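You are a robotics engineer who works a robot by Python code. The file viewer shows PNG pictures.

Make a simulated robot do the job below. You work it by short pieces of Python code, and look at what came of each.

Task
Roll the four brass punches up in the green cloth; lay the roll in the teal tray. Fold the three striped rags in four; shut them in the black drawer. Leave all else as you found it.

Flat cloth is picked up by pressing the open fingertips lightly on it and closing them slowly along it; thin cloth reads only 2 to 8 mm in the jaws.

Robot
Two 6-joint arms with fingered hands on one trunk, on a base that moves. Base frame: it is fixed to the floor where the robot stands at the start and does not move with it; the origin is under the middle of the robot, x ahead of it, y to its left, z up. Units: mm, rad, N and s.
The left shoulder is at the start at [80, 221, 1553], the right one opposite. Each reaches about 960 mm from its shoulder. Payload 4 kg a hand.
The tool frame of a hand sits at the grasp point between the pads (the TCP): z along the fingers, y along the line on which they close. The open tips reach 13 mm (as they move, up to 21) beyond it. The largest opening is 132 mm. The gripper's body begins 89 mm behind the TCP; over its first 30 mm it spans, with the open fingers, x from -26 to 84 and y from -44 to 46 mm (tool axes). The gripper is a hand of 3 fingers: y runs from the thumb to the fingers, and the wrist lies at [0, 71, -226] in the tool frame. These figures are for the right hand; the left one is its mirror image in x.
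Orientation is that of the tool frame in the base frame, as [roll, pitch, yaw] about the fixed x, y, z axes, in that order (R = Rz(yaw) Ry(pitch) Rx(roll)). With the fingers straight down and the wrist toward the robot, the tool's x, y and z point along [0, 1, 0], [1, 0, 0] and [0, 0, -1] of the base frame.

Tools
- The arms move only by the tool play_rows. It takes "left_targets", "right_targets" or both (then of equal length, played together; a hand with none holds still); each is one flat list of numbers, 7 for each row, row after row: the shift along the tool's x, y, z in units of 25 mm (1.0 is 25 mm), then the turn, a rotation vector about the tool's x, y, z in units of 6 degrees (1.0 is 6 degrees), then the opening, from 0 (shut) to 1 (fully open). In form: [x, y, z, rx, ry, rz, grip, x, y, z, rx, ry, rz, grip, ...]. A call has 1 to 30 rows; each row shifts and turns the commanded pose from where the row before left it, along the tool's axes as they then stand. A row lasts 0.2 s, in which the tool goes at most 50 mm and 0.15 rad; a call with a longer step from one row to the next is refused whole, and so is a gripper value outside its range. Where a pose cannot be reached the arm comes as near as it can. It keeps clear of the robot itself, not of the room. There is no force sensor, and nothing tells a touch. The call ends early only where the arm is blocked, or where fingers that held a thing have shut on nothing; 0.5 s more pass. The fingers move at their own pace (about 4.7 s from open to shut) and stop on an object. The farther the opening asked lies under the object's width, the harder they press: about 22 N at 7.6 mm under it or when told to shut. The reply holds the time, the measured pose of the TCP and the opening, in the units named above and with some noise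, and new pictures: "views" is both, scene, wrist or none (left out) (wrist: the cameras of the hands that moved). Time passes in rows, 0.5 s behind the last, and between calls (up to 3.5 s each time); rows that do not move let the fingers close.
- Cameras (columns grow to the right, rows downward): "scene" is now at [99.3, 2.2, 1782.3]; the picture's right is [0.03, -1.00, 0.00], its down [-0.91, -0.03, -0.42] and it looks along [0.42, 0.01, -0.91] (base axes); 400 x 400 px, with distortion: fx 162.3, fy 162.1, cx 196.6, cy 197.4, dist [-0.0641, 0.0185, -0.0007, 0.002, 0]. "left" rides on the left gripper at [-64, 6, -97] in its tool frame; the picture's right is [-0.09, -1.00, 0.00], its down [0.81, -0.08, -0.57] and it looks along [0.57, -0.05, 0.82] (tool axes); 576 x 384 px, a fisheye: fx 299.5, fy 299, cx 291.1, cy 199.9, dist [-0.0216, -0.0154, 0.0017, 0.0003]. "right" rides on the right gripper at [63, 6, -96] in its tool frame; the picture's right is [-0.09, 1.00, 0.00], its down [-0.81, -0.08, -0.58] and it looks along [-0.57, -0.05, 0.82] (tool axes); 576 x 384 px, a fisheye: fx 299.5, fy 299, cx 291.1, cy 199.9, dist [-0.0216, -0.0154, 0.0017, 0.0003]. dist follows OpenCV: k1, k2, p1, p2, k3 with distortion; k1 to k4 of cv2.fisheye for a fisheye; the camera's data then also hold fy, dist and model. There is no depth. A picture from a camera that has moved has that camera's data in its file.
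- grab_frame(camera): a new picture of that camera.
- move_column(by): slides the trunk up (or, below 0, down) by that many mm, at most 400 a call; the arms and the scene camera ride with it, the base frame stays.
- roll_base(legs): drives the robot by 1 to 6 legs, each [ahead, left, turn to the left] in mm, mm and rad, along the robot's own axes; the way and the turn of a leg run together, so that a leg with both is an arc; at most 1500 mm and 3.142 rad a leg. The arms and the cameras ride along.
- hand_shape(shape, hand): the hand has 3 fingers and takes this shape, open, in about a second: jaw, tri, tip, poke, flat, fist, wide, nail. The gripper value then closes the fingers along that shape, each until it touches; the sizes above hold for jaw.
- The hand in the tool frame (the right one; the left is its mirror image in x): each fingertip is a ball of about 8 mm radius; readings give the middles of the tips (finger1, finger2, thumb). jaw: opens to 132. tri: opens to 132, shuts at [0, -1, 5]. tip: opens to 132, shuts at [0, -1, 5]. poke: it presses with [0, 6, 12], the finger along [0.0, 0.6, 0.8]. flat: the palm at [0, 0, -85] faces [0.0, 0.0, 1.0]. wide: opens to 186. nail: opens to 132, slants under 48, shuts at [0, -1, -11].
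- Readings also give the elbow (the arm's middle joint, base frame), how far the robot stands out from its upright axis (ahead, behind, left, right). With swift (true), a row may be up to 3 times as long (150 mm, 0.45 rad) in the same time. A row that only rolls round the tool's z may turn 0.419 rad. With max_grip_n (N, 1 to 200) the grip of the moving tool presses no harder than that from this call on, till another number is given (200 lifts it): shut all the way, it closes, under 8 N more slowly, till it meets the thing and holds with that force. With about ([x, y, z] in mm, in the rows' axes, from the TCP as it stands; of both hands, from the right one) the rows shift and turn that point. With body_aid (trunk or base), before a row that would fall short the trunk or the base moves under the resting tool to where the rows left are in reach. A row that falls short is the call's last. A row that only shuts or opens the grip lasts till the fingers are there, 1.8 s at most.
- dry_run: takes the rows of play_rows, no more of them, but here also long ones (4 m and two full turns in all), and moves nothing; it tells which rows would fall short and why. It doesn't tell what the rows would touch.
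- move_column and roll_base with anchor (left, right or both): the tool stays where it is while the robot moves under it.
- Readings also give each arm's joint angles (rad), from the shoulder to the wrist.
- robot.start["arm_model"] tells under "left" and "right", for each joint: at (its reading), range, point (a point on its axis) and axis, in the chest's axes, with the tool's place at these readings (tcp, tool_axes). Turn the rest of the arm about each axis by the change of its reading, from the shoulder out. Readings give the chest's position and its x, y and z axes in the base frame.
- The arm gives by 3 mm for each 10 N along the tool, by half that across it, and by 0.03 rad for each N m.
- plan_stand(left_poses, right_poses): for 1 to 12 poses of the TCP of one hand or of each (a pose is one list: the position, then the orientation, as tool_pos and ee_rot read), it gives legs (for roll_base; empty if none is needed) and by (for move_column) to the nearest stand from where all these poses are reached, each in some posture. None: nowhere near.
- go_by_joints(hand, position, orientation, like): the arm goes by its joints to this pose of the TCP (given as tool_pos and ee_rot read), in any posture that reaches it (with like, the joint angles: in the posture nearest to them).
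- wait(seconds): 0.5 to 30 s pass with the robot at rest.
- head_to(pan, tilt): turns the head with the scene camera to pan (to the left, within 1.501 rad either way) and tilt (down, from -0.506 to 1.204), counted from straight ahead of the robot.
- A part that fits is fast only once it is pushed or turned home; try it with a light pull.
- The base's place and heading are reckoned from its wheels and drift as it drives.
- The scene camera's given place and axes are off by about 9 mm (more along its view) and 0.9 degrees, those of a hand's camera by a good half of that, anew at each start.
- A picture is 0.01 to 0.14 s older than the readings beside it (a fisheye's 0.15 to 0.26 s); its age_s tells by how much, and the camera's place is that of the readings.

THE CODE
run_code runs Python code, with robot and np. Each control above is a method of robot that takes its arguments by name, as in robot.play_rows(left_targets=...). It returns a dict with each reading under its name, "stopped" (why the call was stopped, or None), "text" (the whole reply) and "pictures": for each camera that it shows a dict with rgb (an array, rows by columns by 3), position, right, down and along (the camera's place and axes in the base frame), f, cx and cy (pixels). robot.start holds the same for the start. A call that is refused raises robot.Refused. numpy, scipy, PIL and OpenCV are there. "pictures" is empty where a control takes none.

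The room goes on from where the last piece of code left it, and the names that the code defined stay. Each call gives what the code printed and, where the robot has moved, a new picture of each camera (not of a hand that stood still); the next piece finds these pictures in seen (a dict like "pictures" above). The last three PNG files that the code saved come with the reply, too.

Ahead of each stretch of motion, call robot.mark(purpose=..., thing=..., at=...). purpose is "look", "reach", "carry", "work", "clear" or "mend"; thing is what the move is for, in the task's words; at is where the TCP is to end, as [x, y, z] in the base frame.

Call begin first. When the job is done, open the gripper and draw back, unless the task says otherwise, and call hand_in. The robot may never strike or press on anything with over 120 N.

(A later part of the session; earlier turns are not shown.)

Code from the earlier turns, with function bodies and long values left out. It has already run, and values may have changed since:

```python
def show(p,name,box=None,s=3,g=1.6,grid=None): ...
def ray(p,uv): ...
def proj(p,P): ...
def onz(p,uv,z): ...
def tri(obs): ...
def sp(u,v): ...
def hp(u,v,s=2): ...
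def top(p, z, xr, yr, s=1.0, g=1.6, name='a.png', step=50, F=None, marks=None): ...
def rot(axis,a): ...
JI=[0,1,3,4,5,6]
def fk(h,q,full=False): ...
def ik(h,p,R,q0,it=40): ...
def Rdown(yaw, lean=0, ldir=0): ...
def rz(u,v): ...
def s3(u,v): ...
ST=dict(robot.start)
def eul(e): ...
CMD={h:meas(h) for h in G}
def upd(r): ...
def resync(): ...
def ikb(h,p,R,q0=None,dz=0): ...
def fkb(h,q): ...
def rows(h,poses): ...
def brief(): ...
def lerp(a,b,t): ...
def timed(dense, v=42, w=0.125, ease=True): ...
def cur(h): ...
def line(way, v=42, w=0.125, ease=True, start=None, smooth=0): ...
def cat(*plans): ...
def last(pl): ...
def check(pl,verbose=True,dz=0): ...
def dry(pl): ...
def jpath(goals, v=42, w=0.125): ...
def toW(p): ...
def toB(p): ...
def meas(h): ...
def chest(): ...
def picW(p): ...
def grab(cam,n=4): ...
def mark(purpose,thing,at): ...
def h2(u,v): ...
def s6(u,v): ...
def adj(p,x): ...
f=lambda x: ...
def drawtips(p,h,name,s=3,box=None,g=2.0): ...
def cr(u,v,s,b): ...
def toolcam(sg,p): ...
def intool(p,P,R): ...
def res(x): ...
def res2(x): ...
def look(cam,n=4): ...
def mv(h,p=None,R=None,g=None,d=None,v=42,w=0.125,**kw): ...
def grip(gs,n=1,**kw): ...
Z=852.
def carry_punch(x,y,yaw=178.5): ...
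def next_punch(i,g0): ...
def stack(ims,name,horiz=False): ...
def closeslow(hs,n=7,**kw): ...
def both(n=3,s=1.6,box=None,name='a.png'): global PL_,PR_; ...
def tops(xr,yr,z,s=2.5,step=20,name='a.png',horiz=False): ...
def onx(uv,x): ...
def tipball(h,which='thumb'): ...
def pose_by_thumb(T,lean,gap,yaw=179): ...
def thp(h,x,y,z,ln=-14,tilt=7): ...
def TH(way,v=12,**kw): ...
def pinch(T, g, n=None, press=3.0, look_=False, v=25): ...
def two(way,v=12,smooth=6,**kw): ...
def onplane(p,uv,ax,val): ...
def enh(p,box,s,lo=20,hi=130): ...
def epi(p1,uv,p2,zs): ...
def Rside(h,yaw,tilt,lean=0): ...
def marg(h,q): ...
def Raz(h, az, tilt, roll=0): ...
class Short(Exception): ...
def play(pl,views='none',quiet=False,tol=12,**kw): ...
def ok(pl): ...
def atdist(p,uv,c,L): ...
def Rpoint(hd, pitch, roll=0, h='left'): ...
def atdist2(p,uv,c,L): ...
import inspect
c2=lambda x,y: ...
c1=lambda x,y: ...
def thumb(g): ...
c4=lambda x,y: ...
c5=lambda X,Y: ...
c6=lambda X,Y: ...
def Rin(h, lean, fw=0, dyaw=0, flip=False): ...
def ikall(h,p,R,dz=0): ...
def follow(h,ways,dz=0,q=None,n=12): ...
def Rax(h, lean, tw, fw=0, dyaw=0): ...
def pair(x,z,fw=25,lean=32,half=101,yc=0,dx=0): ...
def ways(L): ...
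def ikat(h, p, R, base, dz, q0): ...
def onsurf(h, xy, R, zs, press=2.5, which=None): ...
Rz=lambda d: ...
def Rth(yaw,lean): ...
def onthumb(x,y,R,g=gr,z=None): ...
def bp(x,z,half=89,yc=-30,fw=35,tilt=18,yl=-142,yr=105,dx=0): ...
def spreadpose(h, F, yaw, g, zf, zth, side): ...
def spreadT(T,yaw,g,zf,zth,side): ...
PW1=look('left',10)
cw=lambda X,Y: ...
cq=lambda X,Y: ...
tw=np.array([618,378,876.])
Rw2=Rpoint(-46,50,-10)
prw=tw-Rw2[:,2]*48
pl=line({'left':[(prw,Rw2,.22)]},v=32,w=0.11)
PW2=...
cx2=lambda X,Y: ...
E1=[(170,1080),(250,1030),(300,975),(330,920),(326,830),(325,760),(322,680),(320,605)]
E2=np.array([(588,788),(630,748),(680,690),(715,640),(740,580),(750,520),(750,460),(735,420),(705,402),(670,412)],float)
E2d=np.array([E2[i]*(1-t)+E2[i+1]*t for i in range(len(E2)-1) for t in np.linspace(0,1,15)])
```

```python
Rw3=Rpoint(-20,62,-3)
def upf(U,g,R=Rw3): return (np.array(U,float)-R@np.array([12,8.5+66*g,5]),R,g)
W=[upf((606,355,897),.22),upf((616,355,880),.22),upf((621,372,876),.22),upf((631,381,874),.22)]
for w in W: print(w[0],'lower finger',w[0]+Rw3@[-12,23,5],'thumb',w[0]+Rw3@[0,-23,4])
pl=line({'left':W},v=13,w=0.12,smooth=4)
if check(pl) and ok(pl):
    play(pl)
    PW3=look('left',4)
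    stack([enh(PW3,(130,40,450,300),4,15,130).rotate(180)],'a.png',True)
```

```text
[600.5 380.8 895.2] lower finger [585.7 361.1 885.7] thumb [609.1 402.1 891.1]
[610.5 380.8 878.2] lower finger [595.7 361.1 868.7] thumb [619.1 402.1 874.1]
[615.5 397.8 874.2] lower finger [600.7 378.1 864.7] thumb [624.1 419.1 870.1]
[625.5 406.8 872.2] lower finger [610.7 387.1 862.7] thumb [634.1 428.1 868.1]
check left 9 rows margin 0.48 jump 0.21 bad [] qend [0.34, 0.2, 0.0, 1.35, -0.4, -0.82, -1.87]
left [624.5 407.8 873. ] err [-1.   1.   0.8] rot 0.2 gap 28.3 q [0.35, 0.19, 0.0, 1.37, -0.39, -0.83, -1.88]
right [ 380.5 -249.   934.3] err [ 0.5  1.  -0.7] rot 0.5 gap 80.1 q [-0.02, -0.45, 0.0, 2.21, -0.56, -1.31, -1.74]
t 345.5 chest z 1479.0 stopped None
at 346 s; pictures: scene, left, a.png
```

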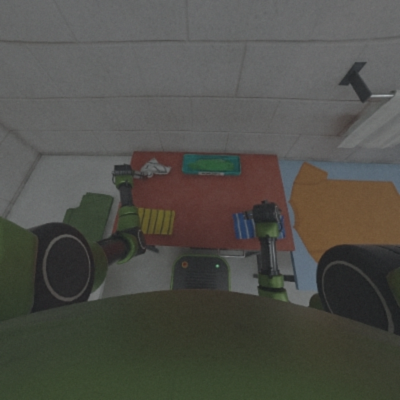

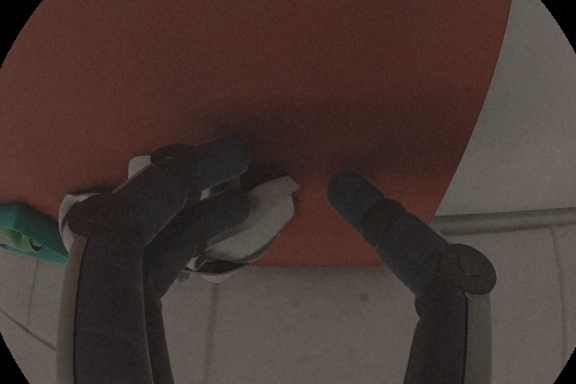

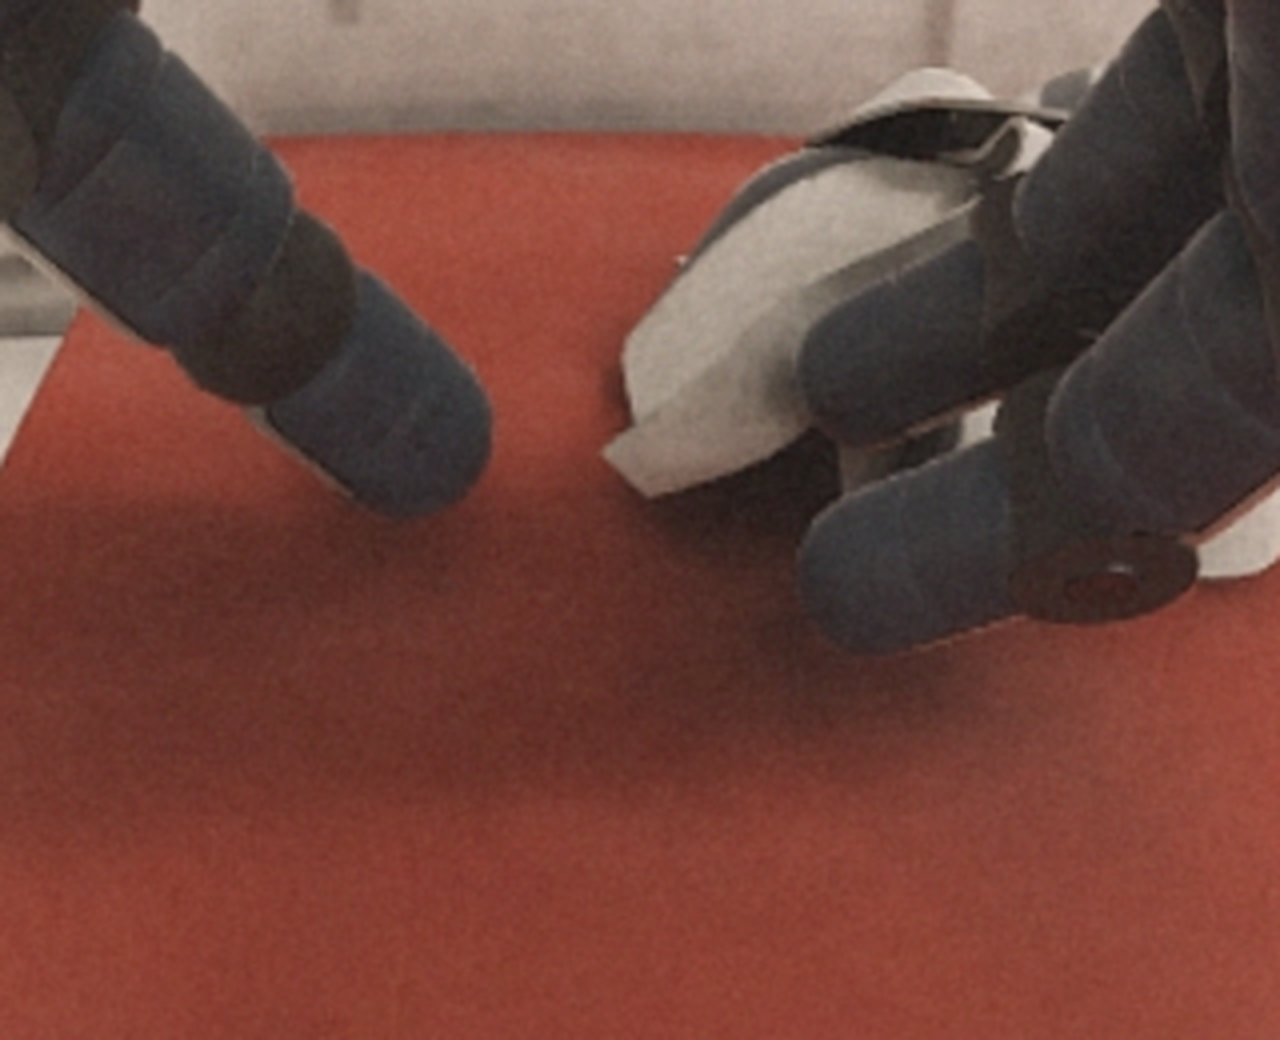

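```python
p0,R0=meas('left')
for XY in [(603,455),(650,497),(640,420),(625,360),(810,430),(790,295),(975,200)]:
    print(XY,[(np.round(onz(PW3,[cx2(*XY)],z)[0]).tolist()) for z in (854,862,870,880)])
print(PW3['position'])
PS_=look('scene',10)
stack([enh(look('left',10),(190,130,340,290),6.5,10,100).rotate(180),top(PS_,Z+12,(580,790),(200,450),4,1.6,name=None,step=20)],'a.png',True)
```

```text
(603, 455) [[653.0, 406.0, 854.0], [640.0, 409.0, 862.0], [626.0, 412.0, 870.0], [609.0, 416.0, 880.0]]
(650, 497) [[643.0, 402.0, 854.0], [631.0, 406.0, 862.0], [618.0, 409.0, 870.0], [603.0, 414.0, 880.0]]
(640, 420) [[662.0, 399.0, 854.0], [647.0, 403.0, 862.0], [633.0, 407.0, 870.0], [615.0, 412.0, 880.0]]
(625, 360) [[680.0, 397.0, 854.0], [663.0, 401.0, 862.0], [647.0, 405.0, 870.0], [626.0, 410.0, 880.0]]
(810, 430) [[657.0, 377.0, 854.0], [643.0, 384.0, 862.0], [629.0, 390.0, 870.0], [612.0, 398.0, 880.0]]
(790, 295) [[703.0, 364.0, 854.0], [684.0, 372.0, 862.0], [665.0, 380.0, 870.0], [641.0, 389.0, 880.0]]
(975, 200) [[757.0, 300.0, 854.0], [732.0, 315.0, 862.0], [707.0, 329.0, 870.0], [676.0, 348.0, 880.0]]
[529.5 434.4 927. ]
at 346 s; pictures: a.png
```

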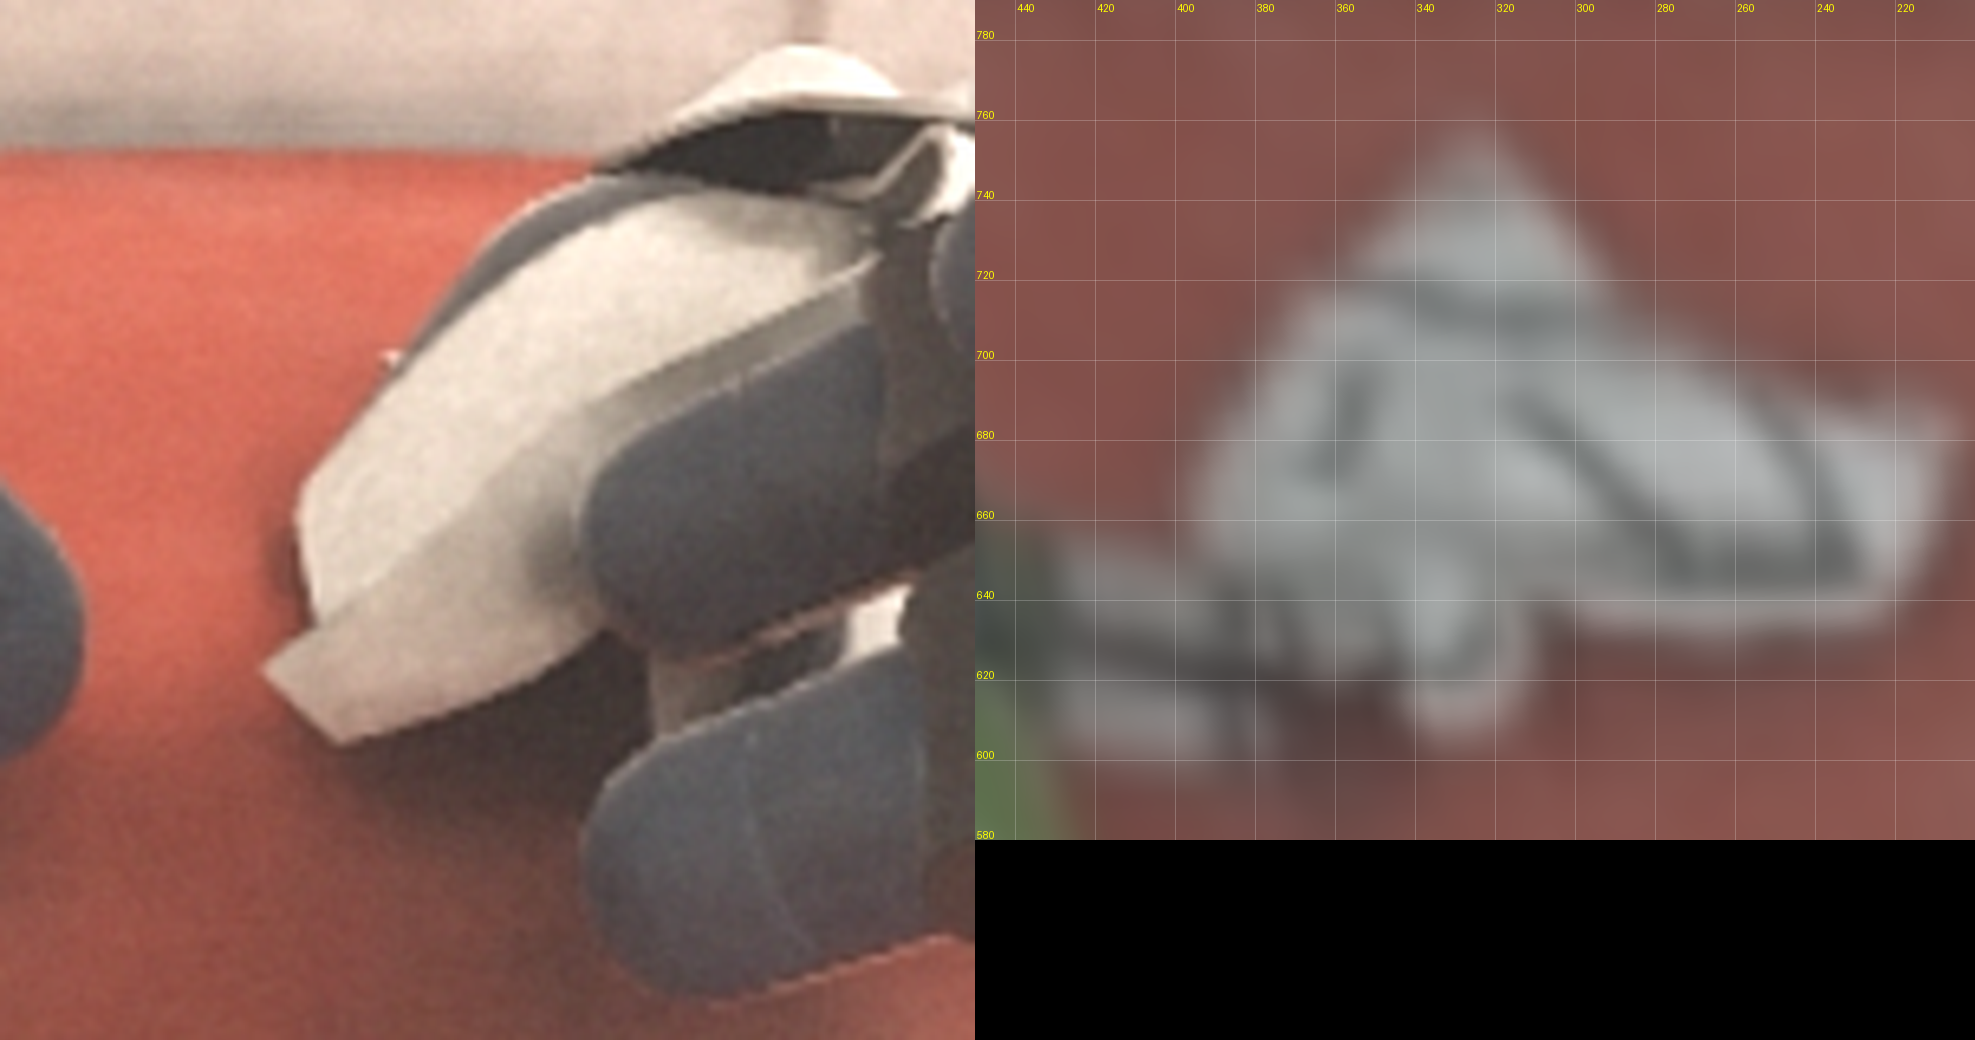

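```python
pl=line({'left':[upf((617,371,874),.22)]},v=8)
mark('mend','white striped rag, corner',pl['left'][-1][0])
play(pl)
PW4=look('left',6)
stack([enh(PW4,(190,90,390,290),5,10,110).rotate(180)],'a.png',True)
```

```text
left [610.3 397.4 872.9] err [-1.2  0.6  0.7] rot 0.2 gap 28.3 q [0.33, 0.14, 0.0, 1.43, -0.4, -0.85, -1.87]
right [ 380.5 -249.1  934.3] err [ 0.5  0.9 -0.7] rot 0.5 gap 80.1 q [-0.02, -0.45, 0.0, 2.21, -0.56, -1.31, -1.74]
t 346.7 chest z 1479.0 stopped None
at 347 s; pictures: scene, left, a.png
```

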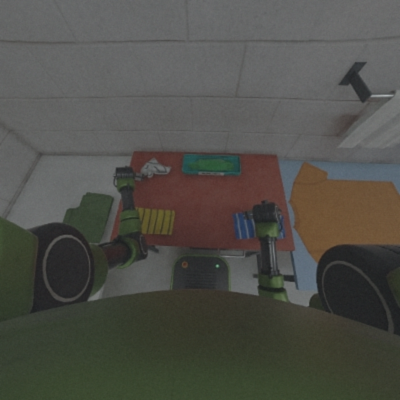

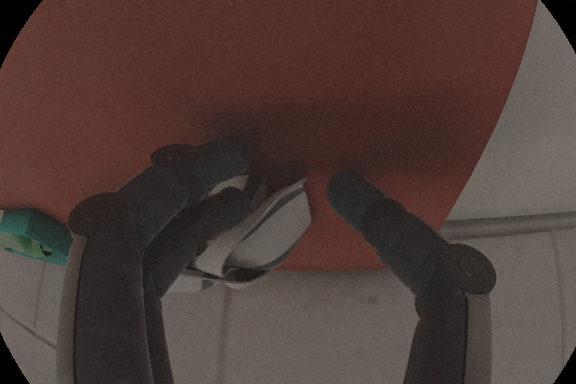

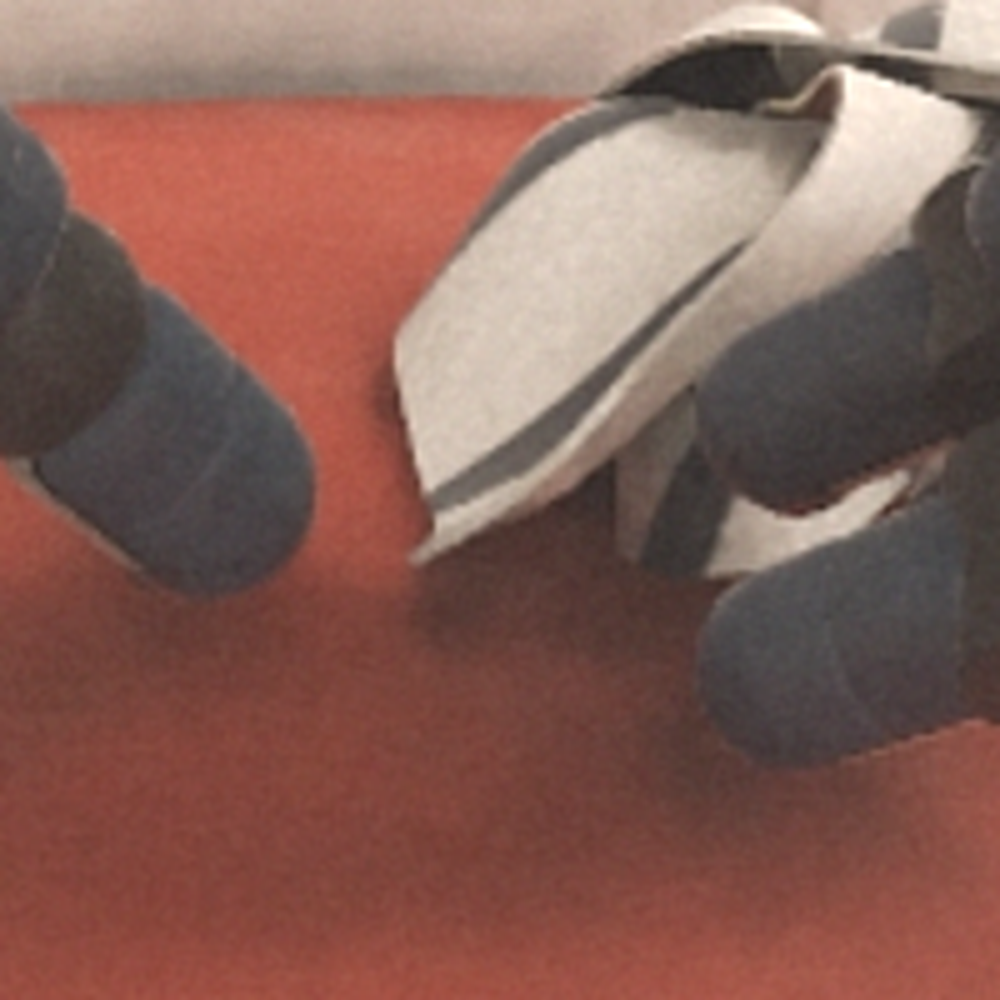

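```python
cx4=lambda X,Y:(390-X/5,290-Y/5)
for nm,XY in [('tip',(410,565)),('stripe end',(428,502)),('bottom far',(396,345)),('top edge',(560,445)),('top edge',(680,305)),('top edge',(790,190)),('fold low',(610,460)),('lump nose',(625,560)),('lump',(700,578))]:
    print(nm,[(np.round(onz(PW4,[cx4(*XY)],z)[0]).tolist()) for z in (853,860,868,876,885,895)])
PRw2=look('right',10);PS_=look('scene',10)
stack([enh(PRw2,(490,245,550,305),14,20,130).rotate(180),top(PS_,Z+12,(580,730),(300,450),5.6,1.6,name=None,step=20)],'a.png',True)
```

```text
tip [[632.0, 401.0, 853.0], [621.0, 403.0, 860.0], [608.0, 406.0, 868.0], [596.0, 408.0, 876.0], [582.0, 411.0, 885.0], [566.0, 414.0, 895.0]]
stripe end [[644.0, 397.0, 853.0], [632.0, 399.0, 860.0], [618.0, 402.0, 868.0], [604.0, 405.0, 876.0], [588.0, 409.0, 885.0], [571.0, 412.0, 895.0]]
bottom far [[684.0, 394.0, 853.0], [668.0, 397.0, 860.0], [649.0, 400.0, 868.0], [631.0, 403.0, 876.0], [611.0, 407.0, 885.0], [588.0, 411.0, 895.0]]
top edge [[655.0, 380.0, 853.0], [642.0, 384.0, 860.0], [627.0, 389.0, 868.0], [611.0, 394.0, 876.0], [594.0, 399.0, 885.0], [575.0, 405.0, 895.0]]
top edge [[695.0, 352.0, 853.0], [678.0, 359.0, 860.0], [658.0, 367.0, 868.0], [639.0, 375.0, 876.0], [617.0, 383.0, 885.0], [593.0, 393.0, 895.0]]
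top edge [[748.0, 313.0, 853.0], [726.0, 323.0, 860.0], [701.0, 335.0, 868.0], [676.0, 347.0, 876.0], [647.0, 361.0, 885.0], [616.0, 376.0, 895.0]]
fold low [[651.0, 376.0, 853.0], [638.0, 380.0, 860.0], [623.0, 385.0, 868.0], [609.0, 391.0, 876.0], [592.0, 397.0, 885.0], [574.0, 403.0, 895.0]]
lump nose [[631.0, 380.0, 853.0], [620.0, 384.0, 860.0], [607.0, 389.0, 868.0], [595.0, 394.0, 876.0], [581.0, 399.0, 885.0], [565.0, 405.0, 895.0]]
lump [[627.0, 374.0, 853.0], [616.0, 379.0, 860.0], [604.0, 384.0, 868.0], [592.0, 389.0, 876.0], [578.0, 396.0, 885.0], [563.0, 402.0, 895.0]]
at 347 s; pictures: a.png
```

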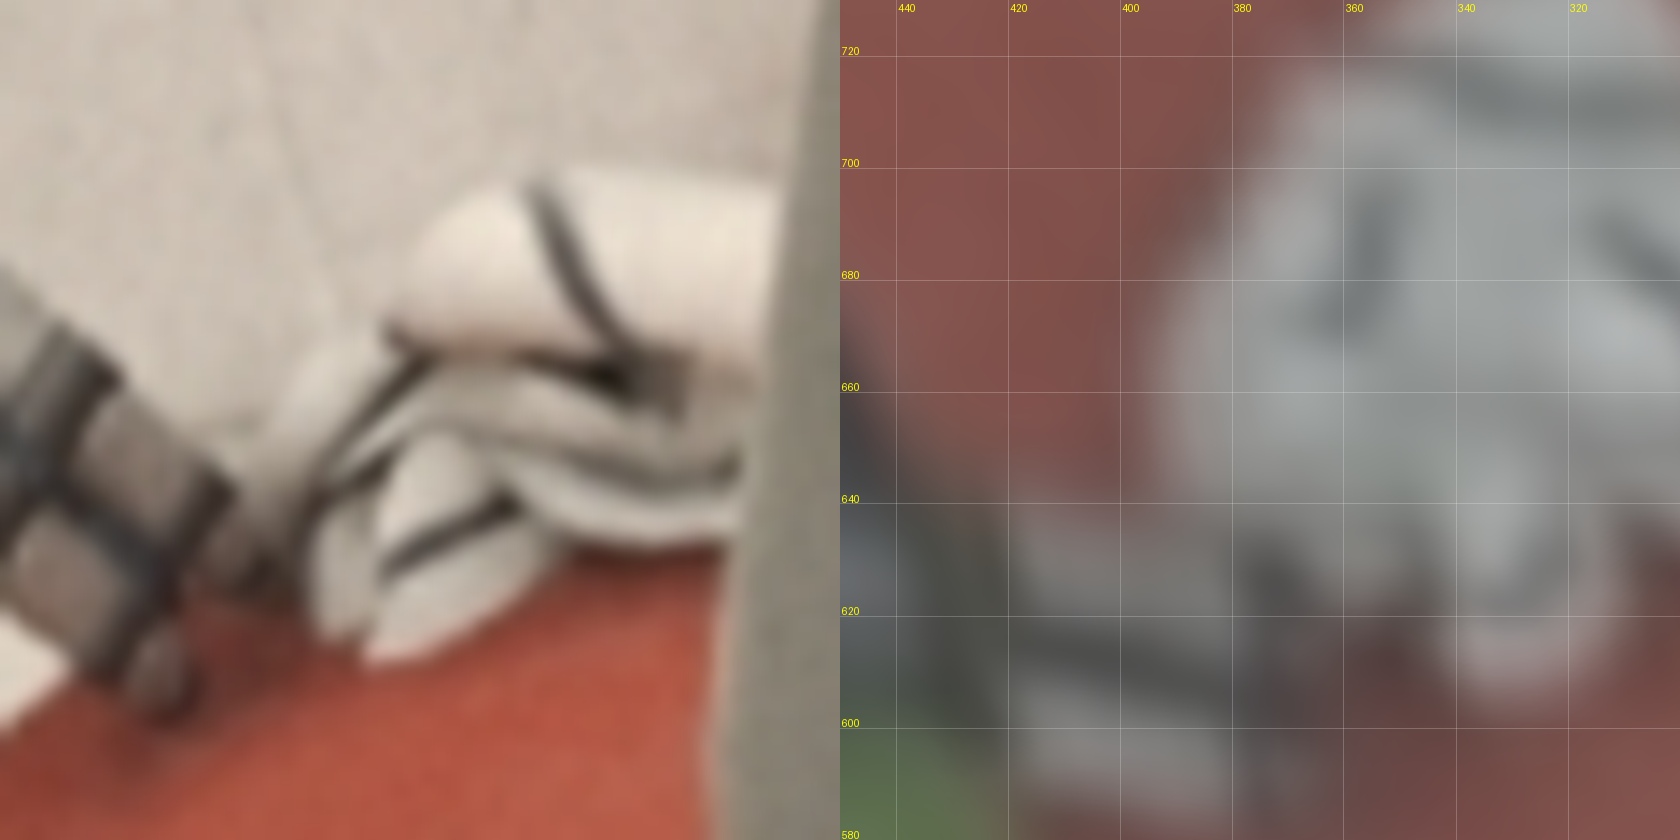

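```python
for hd,pt,ro in [(-55,72,-8),(-60,72,-8),(-65,72,-8)]:
    R=Rpoint(hd,pt,ro);print(hd,ikat('left',[640,375,866],R,(0,0,0),0,ST['left_joint angles']),np.round(R[:,1],2))
Rw5=Rpoint(-60,72,-8)
def ont(T,g,R=Rw5): return (np.array(T,float)-R@np.array([0,-(9+66*g),4]),R,g)
W=[(CMD['left'][0]+[-2,-4,14],lerp(cur('left'),(0,Rw5,0),.3)[1],.28),ont((660,394,890),.3),ont((662,389,861),.3)]
for w in W[1:]: print(w[0],'fingers',w[0]+Rw5@[-12,28,5],w[0]+Rw5@[12,28,5])
pl=line({'left':W},v=13,w=0.12,smooth=4)
if check(pl) and ok(pl):
    mark('reach','white striped rag, corner',W[-1][0])
    play(pl)
    PW5=look('left',3)
    stack([enh(PW5,(170,70,410,290),5,10,110).rotate(180)],'a.png',True)
```

```text
-55 (0, 0.41) [-0.7 -0.7  0. ]
-60 (0, 0.27) [-0.8 -0.6  0. ]
-65 (0, 0.13) [-0.8 -0.5  0. ]
[636.6 377.5 895. ] fingers [608.1 368.1 887.8] [622.3 350.1 895.2]
[638.6 372.5 866. ] fingers [610.1 363.1 858.8] [624.3 345.1 866.2]
check left 9 rows margin 0.27 jump 0.18 bad [] qend [0.34, 0.33, 0.0, 1.2, 0.05, -0.81, -2.72]
left [637.5 373.3 867.6] err [-1.1  0.7  1.6] rot 0.2 gap 38.2 q [0.34, 0.32, 0.0, 1.22, 0.05, -0.83, -2.73]
right [ 380.5 -249.   934.4] err [ 0.5  1.  -0.6] rot 0.5 gap 80.1 q [-0.02, -0.45, 0.0, 2.21, -0.56, -1.31, -1.74]
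t 348.9 chest z 1479.1 stopped None
at 349 s; pictures: scene, left, a.png
```

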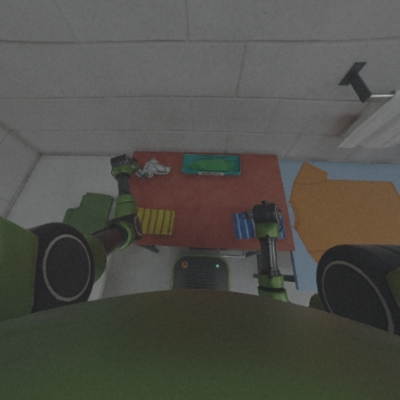

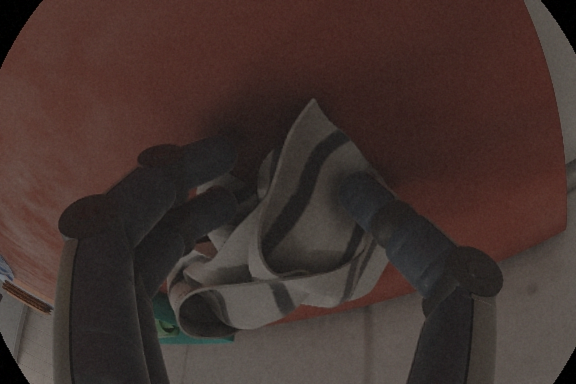

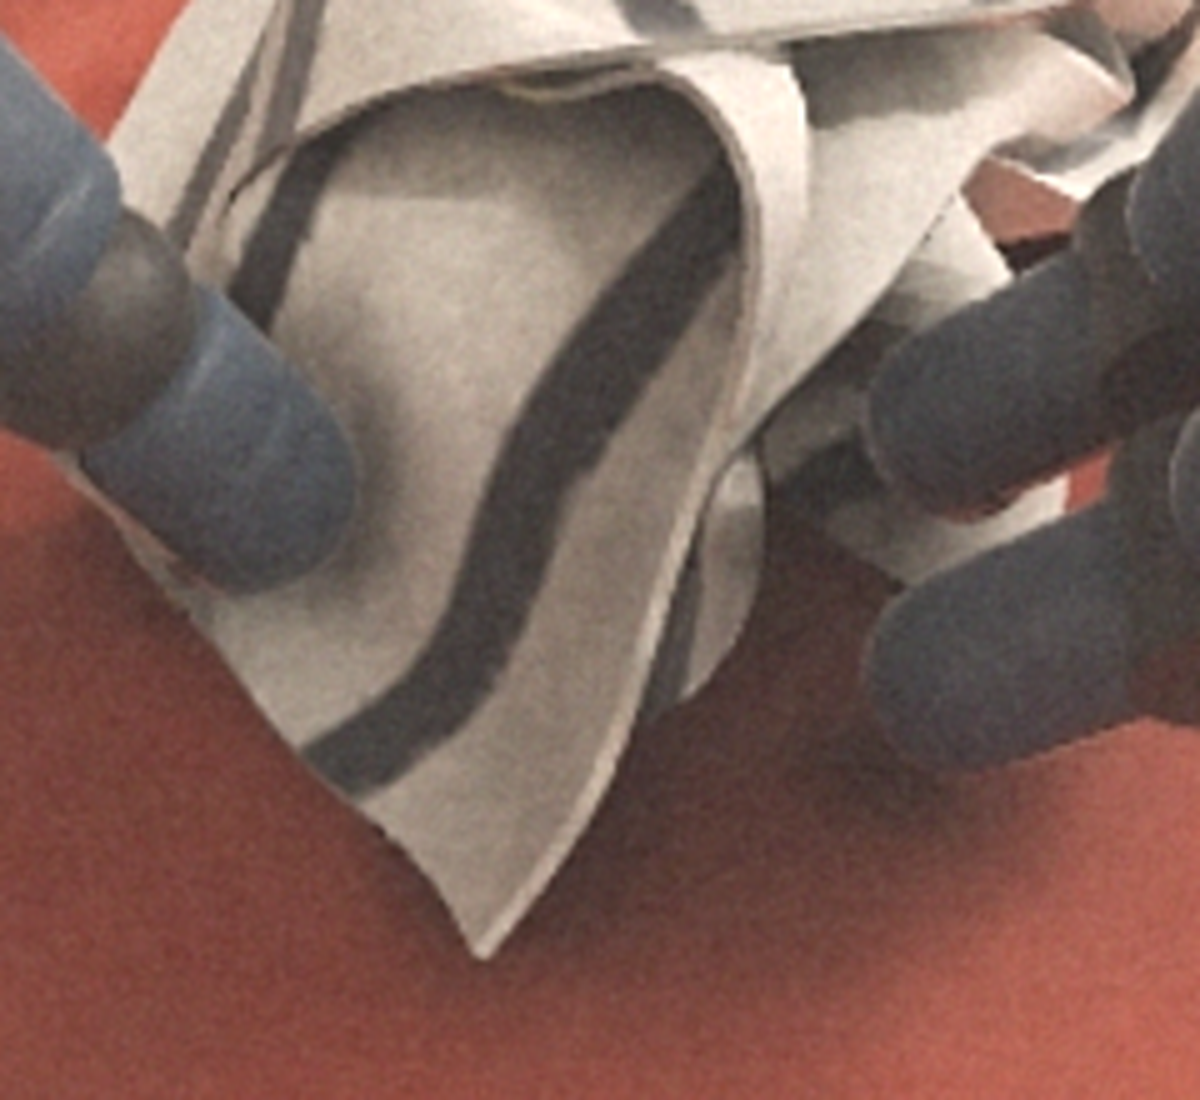

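```python
Rw6=Rpoint(-60,74,-22)
print(np.round(Rw6,2),Rw6@[-12,28,5]-Rw6@[0,-29,4])
P_=[ont((662,389,860),.3,Rw6)]+[ont(np.array([662,389,860])+np.array([-19,6,0])*t,.3-.15*t,Rw6) for t in (.2,.4,.6,.8,1)]
c=cur('left');P_=[lerp(c,P_[0],.5)]+P_
pl={'left':P_}
if check(pl) and ok(pl):
    play(pl)
    PW6=look('left',2)
    stack([enh(PW6,(170,60,410,280),5,10,110).rotate(180)],'a.png',True)
```

```text
[[ 0.8 -0.6  0.1]
 [-0.6 -0.8 -0.2]
 [ 0.3  0.1 -1. ]] [-44.6 -37.4   1.9]
check left 7 rows margin 0.47 jump 0.20 bad [] qend [0.32, 0.34, 0.0, 1.2, -0.18, -0.92, -2.4]
left [629.7 381.6 866.4] err [-1.   0.3  0.6] rot 0.3 gap 14.7 q [0.32, 0.32, 0.0, 1.23, -0.18, -0.93, -2.4]
right [ 380.5 -249.   934.4] err [ 0.5  1.  -0.6] rot 0.5 gap 80.1 q [-0.02, -0.45, 0.0, 2.21, -0.56, -1.31, -1.74]
t 350.9 chest z 1479.0 stopped None
at 351 s; pictures: scene, left, a.png
```

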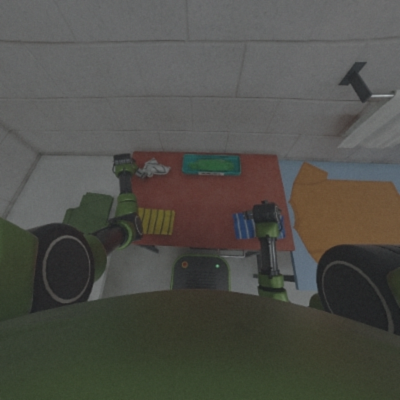

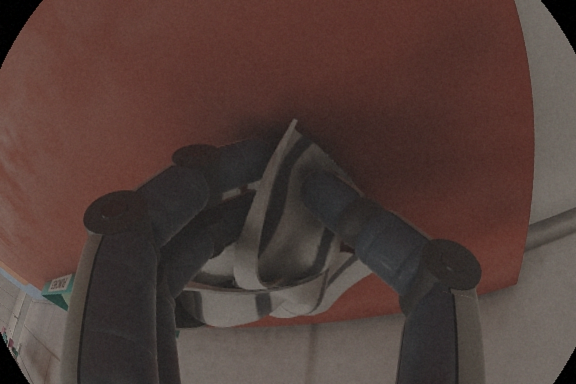

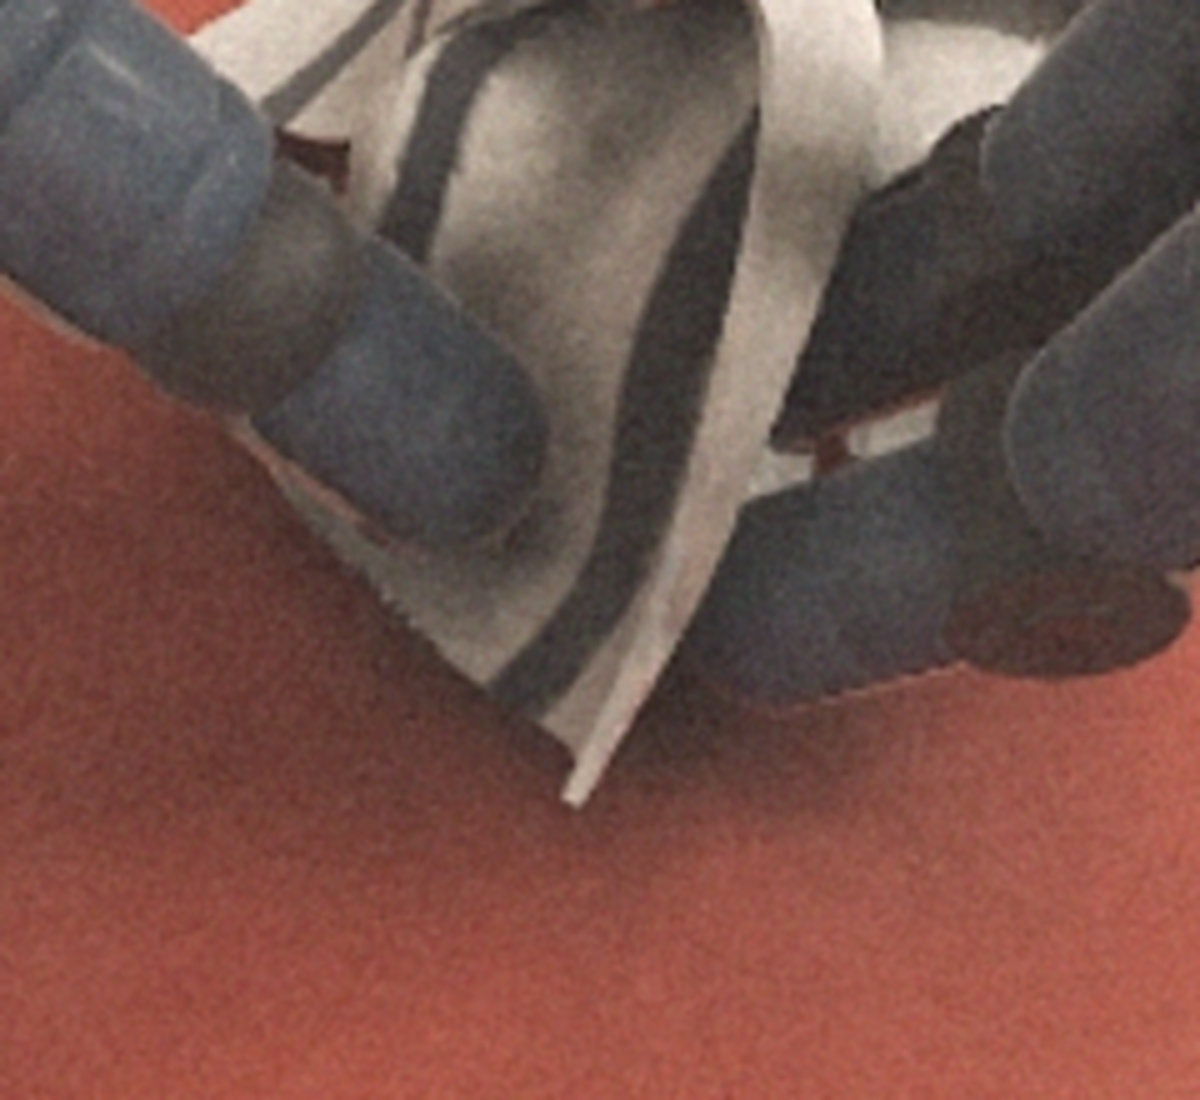

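```python
c=cur('left')
pl={'left':[(c[0]+np.array([-5,-1,0])*t,Rw6,.15*(1-t)) for t in (.25,.5,.75,1,1)]}
play(pl)
PW7=look('left',2);print(ST['left_fingertips'])
stack([enh(PW7,(170,60,410,300),4.6,10,110).rotate(180)],'a.png',True)
```

```text
left [624.7 380.4 866.1] err [-1.   0.1  0.3] rot 0.3 gap 8.5 q [0.32, 0.31, 0.0, 1.25, -0.18, -0.93, -2.4]
right [ 380.6 -249.   934.4] err [ 0.6  1.  -0.6] rot 0.5 gap 80.1 q [-0.02, -0.45, 0.0, 2.21, -0.56, -1.31, -1.74]
t 352.4 chest z 1479.0 stopped None
[[-12.2, 9.2, 3.9], [12.0, 8.7, 3.9], [0.3, -7.9, 0.7]]
at 352 s; pictures: scene, left, a.png
```

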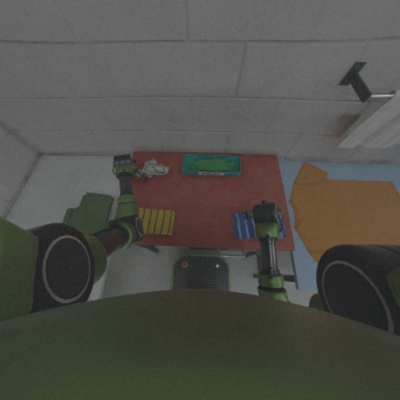

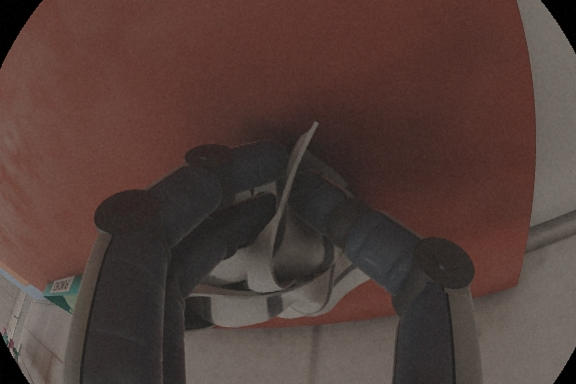

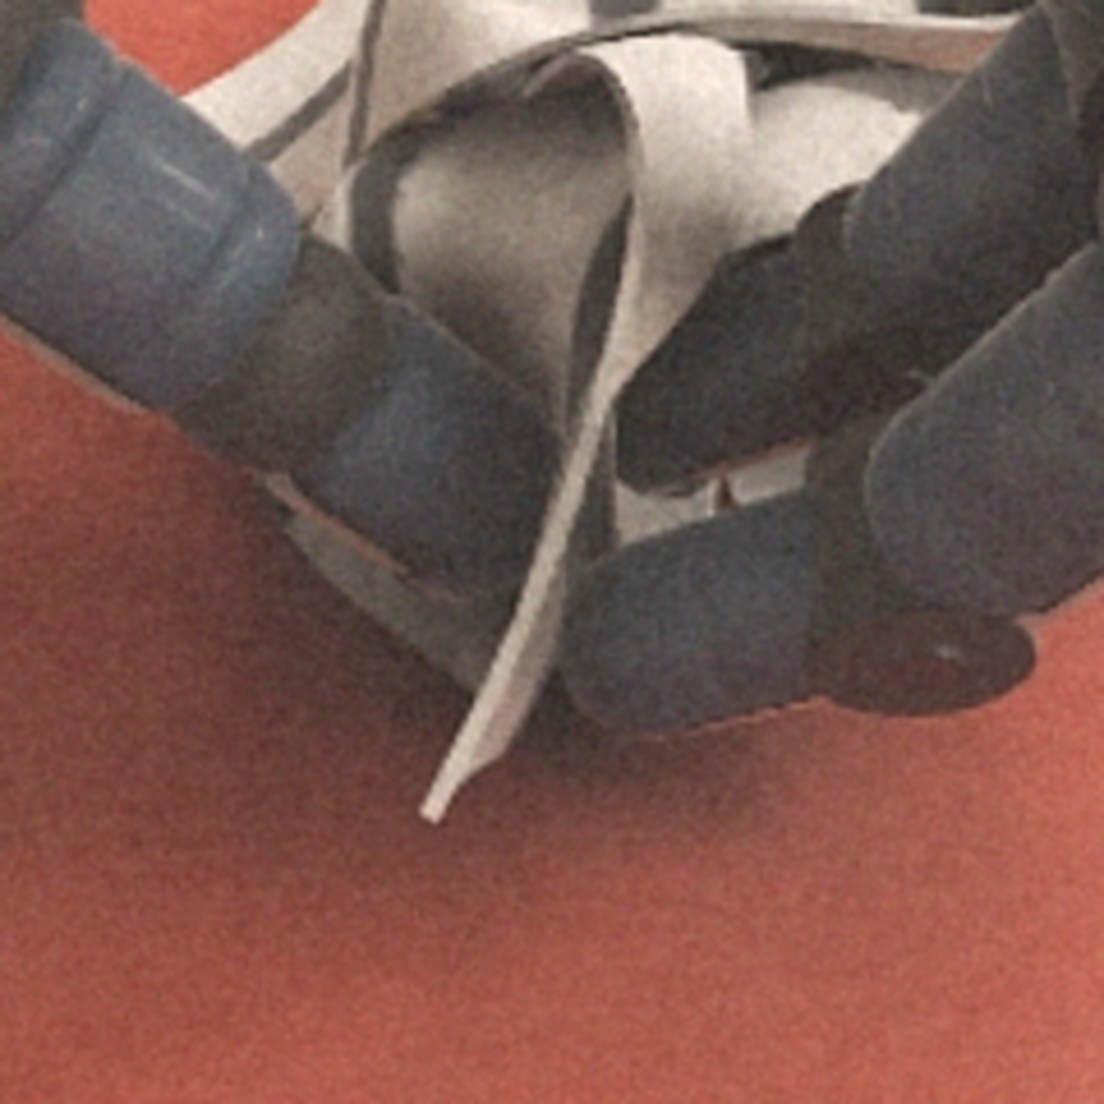

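```python
mark('carry','white striped rag',[570,50,1205])
r=upd(robot.move_column(by=76));resync();brief();print(ST['left_fingertips'])
PW8=look('left',2)
stack([enh(PW8,(120,0,440,300),3.6,10,120).rotate(180)],'a.png',True)
```

```text
left [624.8 380.7 941.9] err [0. 0. 0.] rot 0.0 gap 8.5 q [0.32, 0.31, 0.0, 1.24, -0.18, -0.94, -2.4]
right [ 380.5 -249.5 1009.5] err [0. 0. 0.] rot 0.0 gap 80.1 q [-0.02, -0.45, 0.0, 2.21, -0.56, -1.31, -1.74]
t 353.9 chest z 1555.2 stopped None
[[-12.2, 9.2, 3.9], [12.0, 8.7, 3.9], [0.3, -7.9, 0.7]]
at 355 s; pictures: scene, right, left, a.png
```

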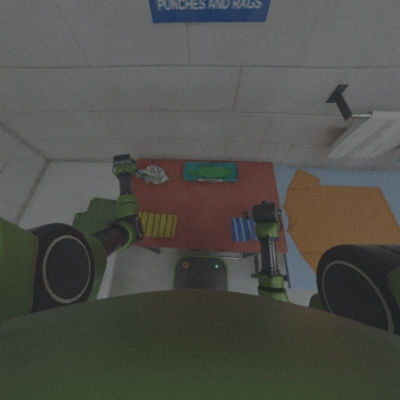

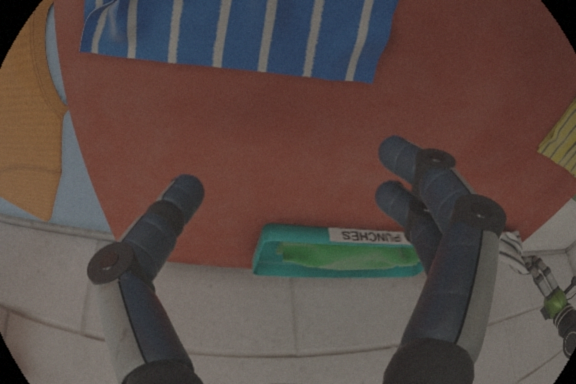

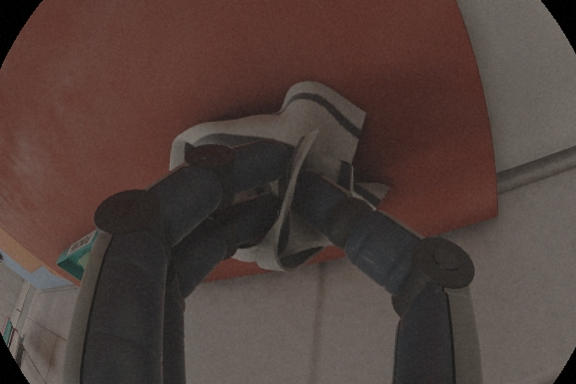

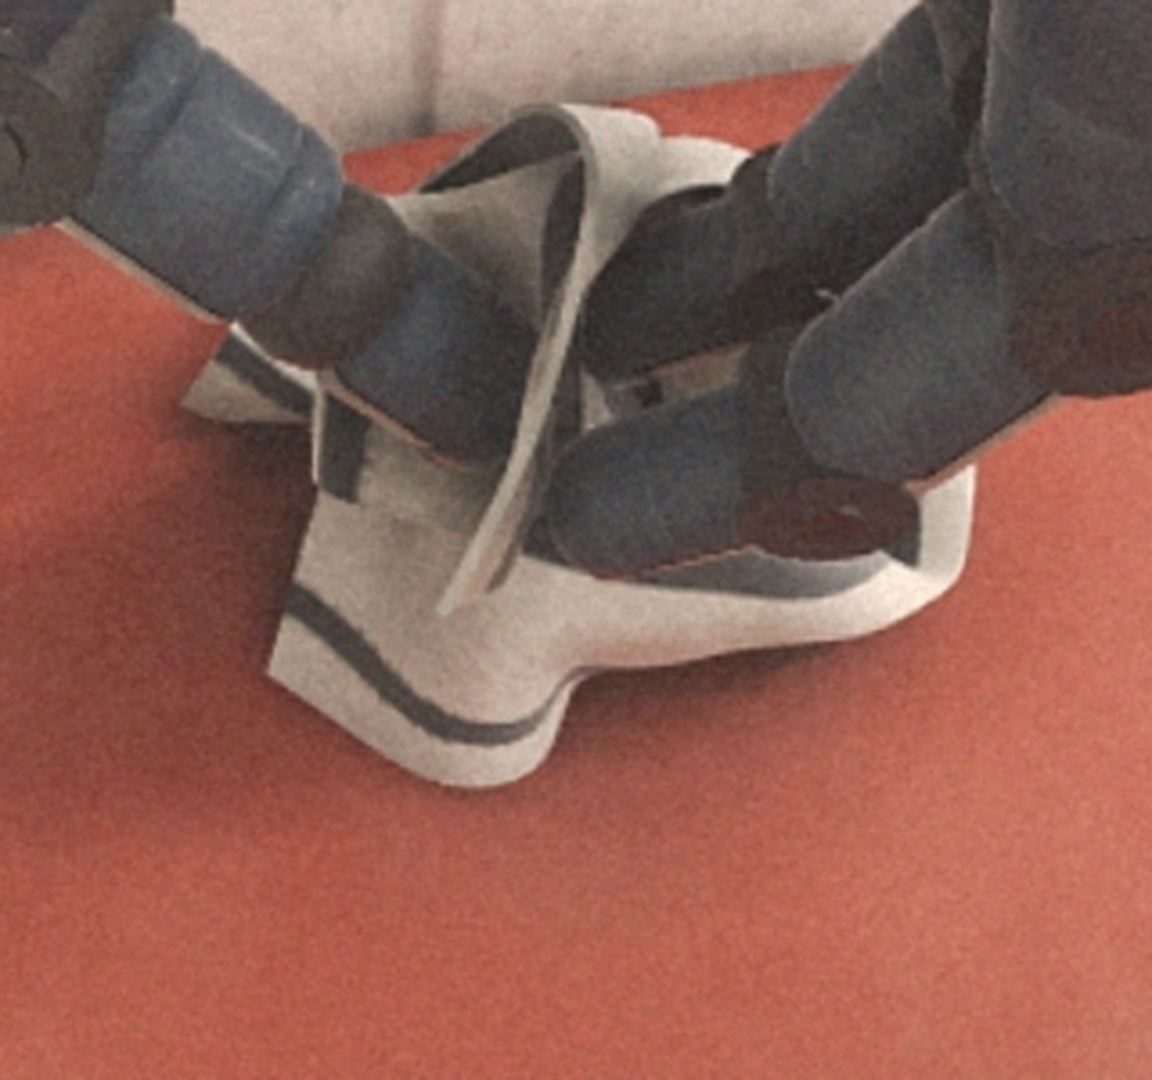

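```python
RH=rot([1,0,0],-np.radians(15))@Rdown(-118,22)
Wl=[([610,350,1040],lerp(cur('left'),(0,RH,0),.35)[1],0),([585,230,1160],lerp(cur('left'),(0,RH,0),.8)[1],0),([570,50,1205],RH,0)]
Rv=Rpoint(24,16,0,'right');pv=np.array([465,-30,1010.])
qv,e=ikb('right',pv,Rv,np.array([-.8,-.2,0,1.6,-1.4,-1.0,-.1]));print(np.round(qv,2),e)
q0=np.array(ST['right_joint angles'])
Wr=[(np.array(p,float),fkb('right',q0+(qv-q0)*t)[1],g) for t,p,g in [(.33,(410,-200,1010),.55),(.66,(440,-120,1010),.5)]]+[(pv,Rv,.45)]
pl=line({'left':Wl,'right':Wr},v=34,w=0.13,smooth=8)
if check(pl) and ok(pl):
    play(pl)
    PR_=look('right',1);PL_=look('left',1);PS_=look('scene',2)
    stack([enh(PR_,(100,0,480,384),3,10,150).rotate(180),enh(PS_,(160,135,220,215),9,30,190)],'a.png',True);print(ST['left_fingertips'])
```

```text
[-0.8 -0.4  0.   1.7 -1.5 -1.1 -0. ] 0.046377471627979505
check left 15 rows margin 0.19 jump 0.14 bad [] qend [-0.46, 0.28, 0.0, 2.04, -0.67, -1.82, -1.73]
check right 15 rows margin 0.37 jump 0.19 bad [] qend [-0.8, -0.36, 0.0, 1.69, -1.46, -1.07, -0.02]
left [ 570.6   48.8 1205.6] err [ 0.6 -1.2  0.6] rot 0.1 gap 8.5 q [-0.46, 0.28, 0.0, 2.04, -0.67, -1.83, -1.73]
right [ 464.  -30. 1011.] err [-1. -0.  1.] rot 0.3 gap 59.2 q [-0.81, -0.36, 0.0, 1.7, -1.45, -1.08, -0.03]
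t 358.6 chest z 1555.2 stopped None
[[-12.2, 9.2, 3.9], [12.0, 8.7, 3.9], [0.3, -7.9, 0.7]]
at 360 s; pictures: scene, right, left, a.png
```

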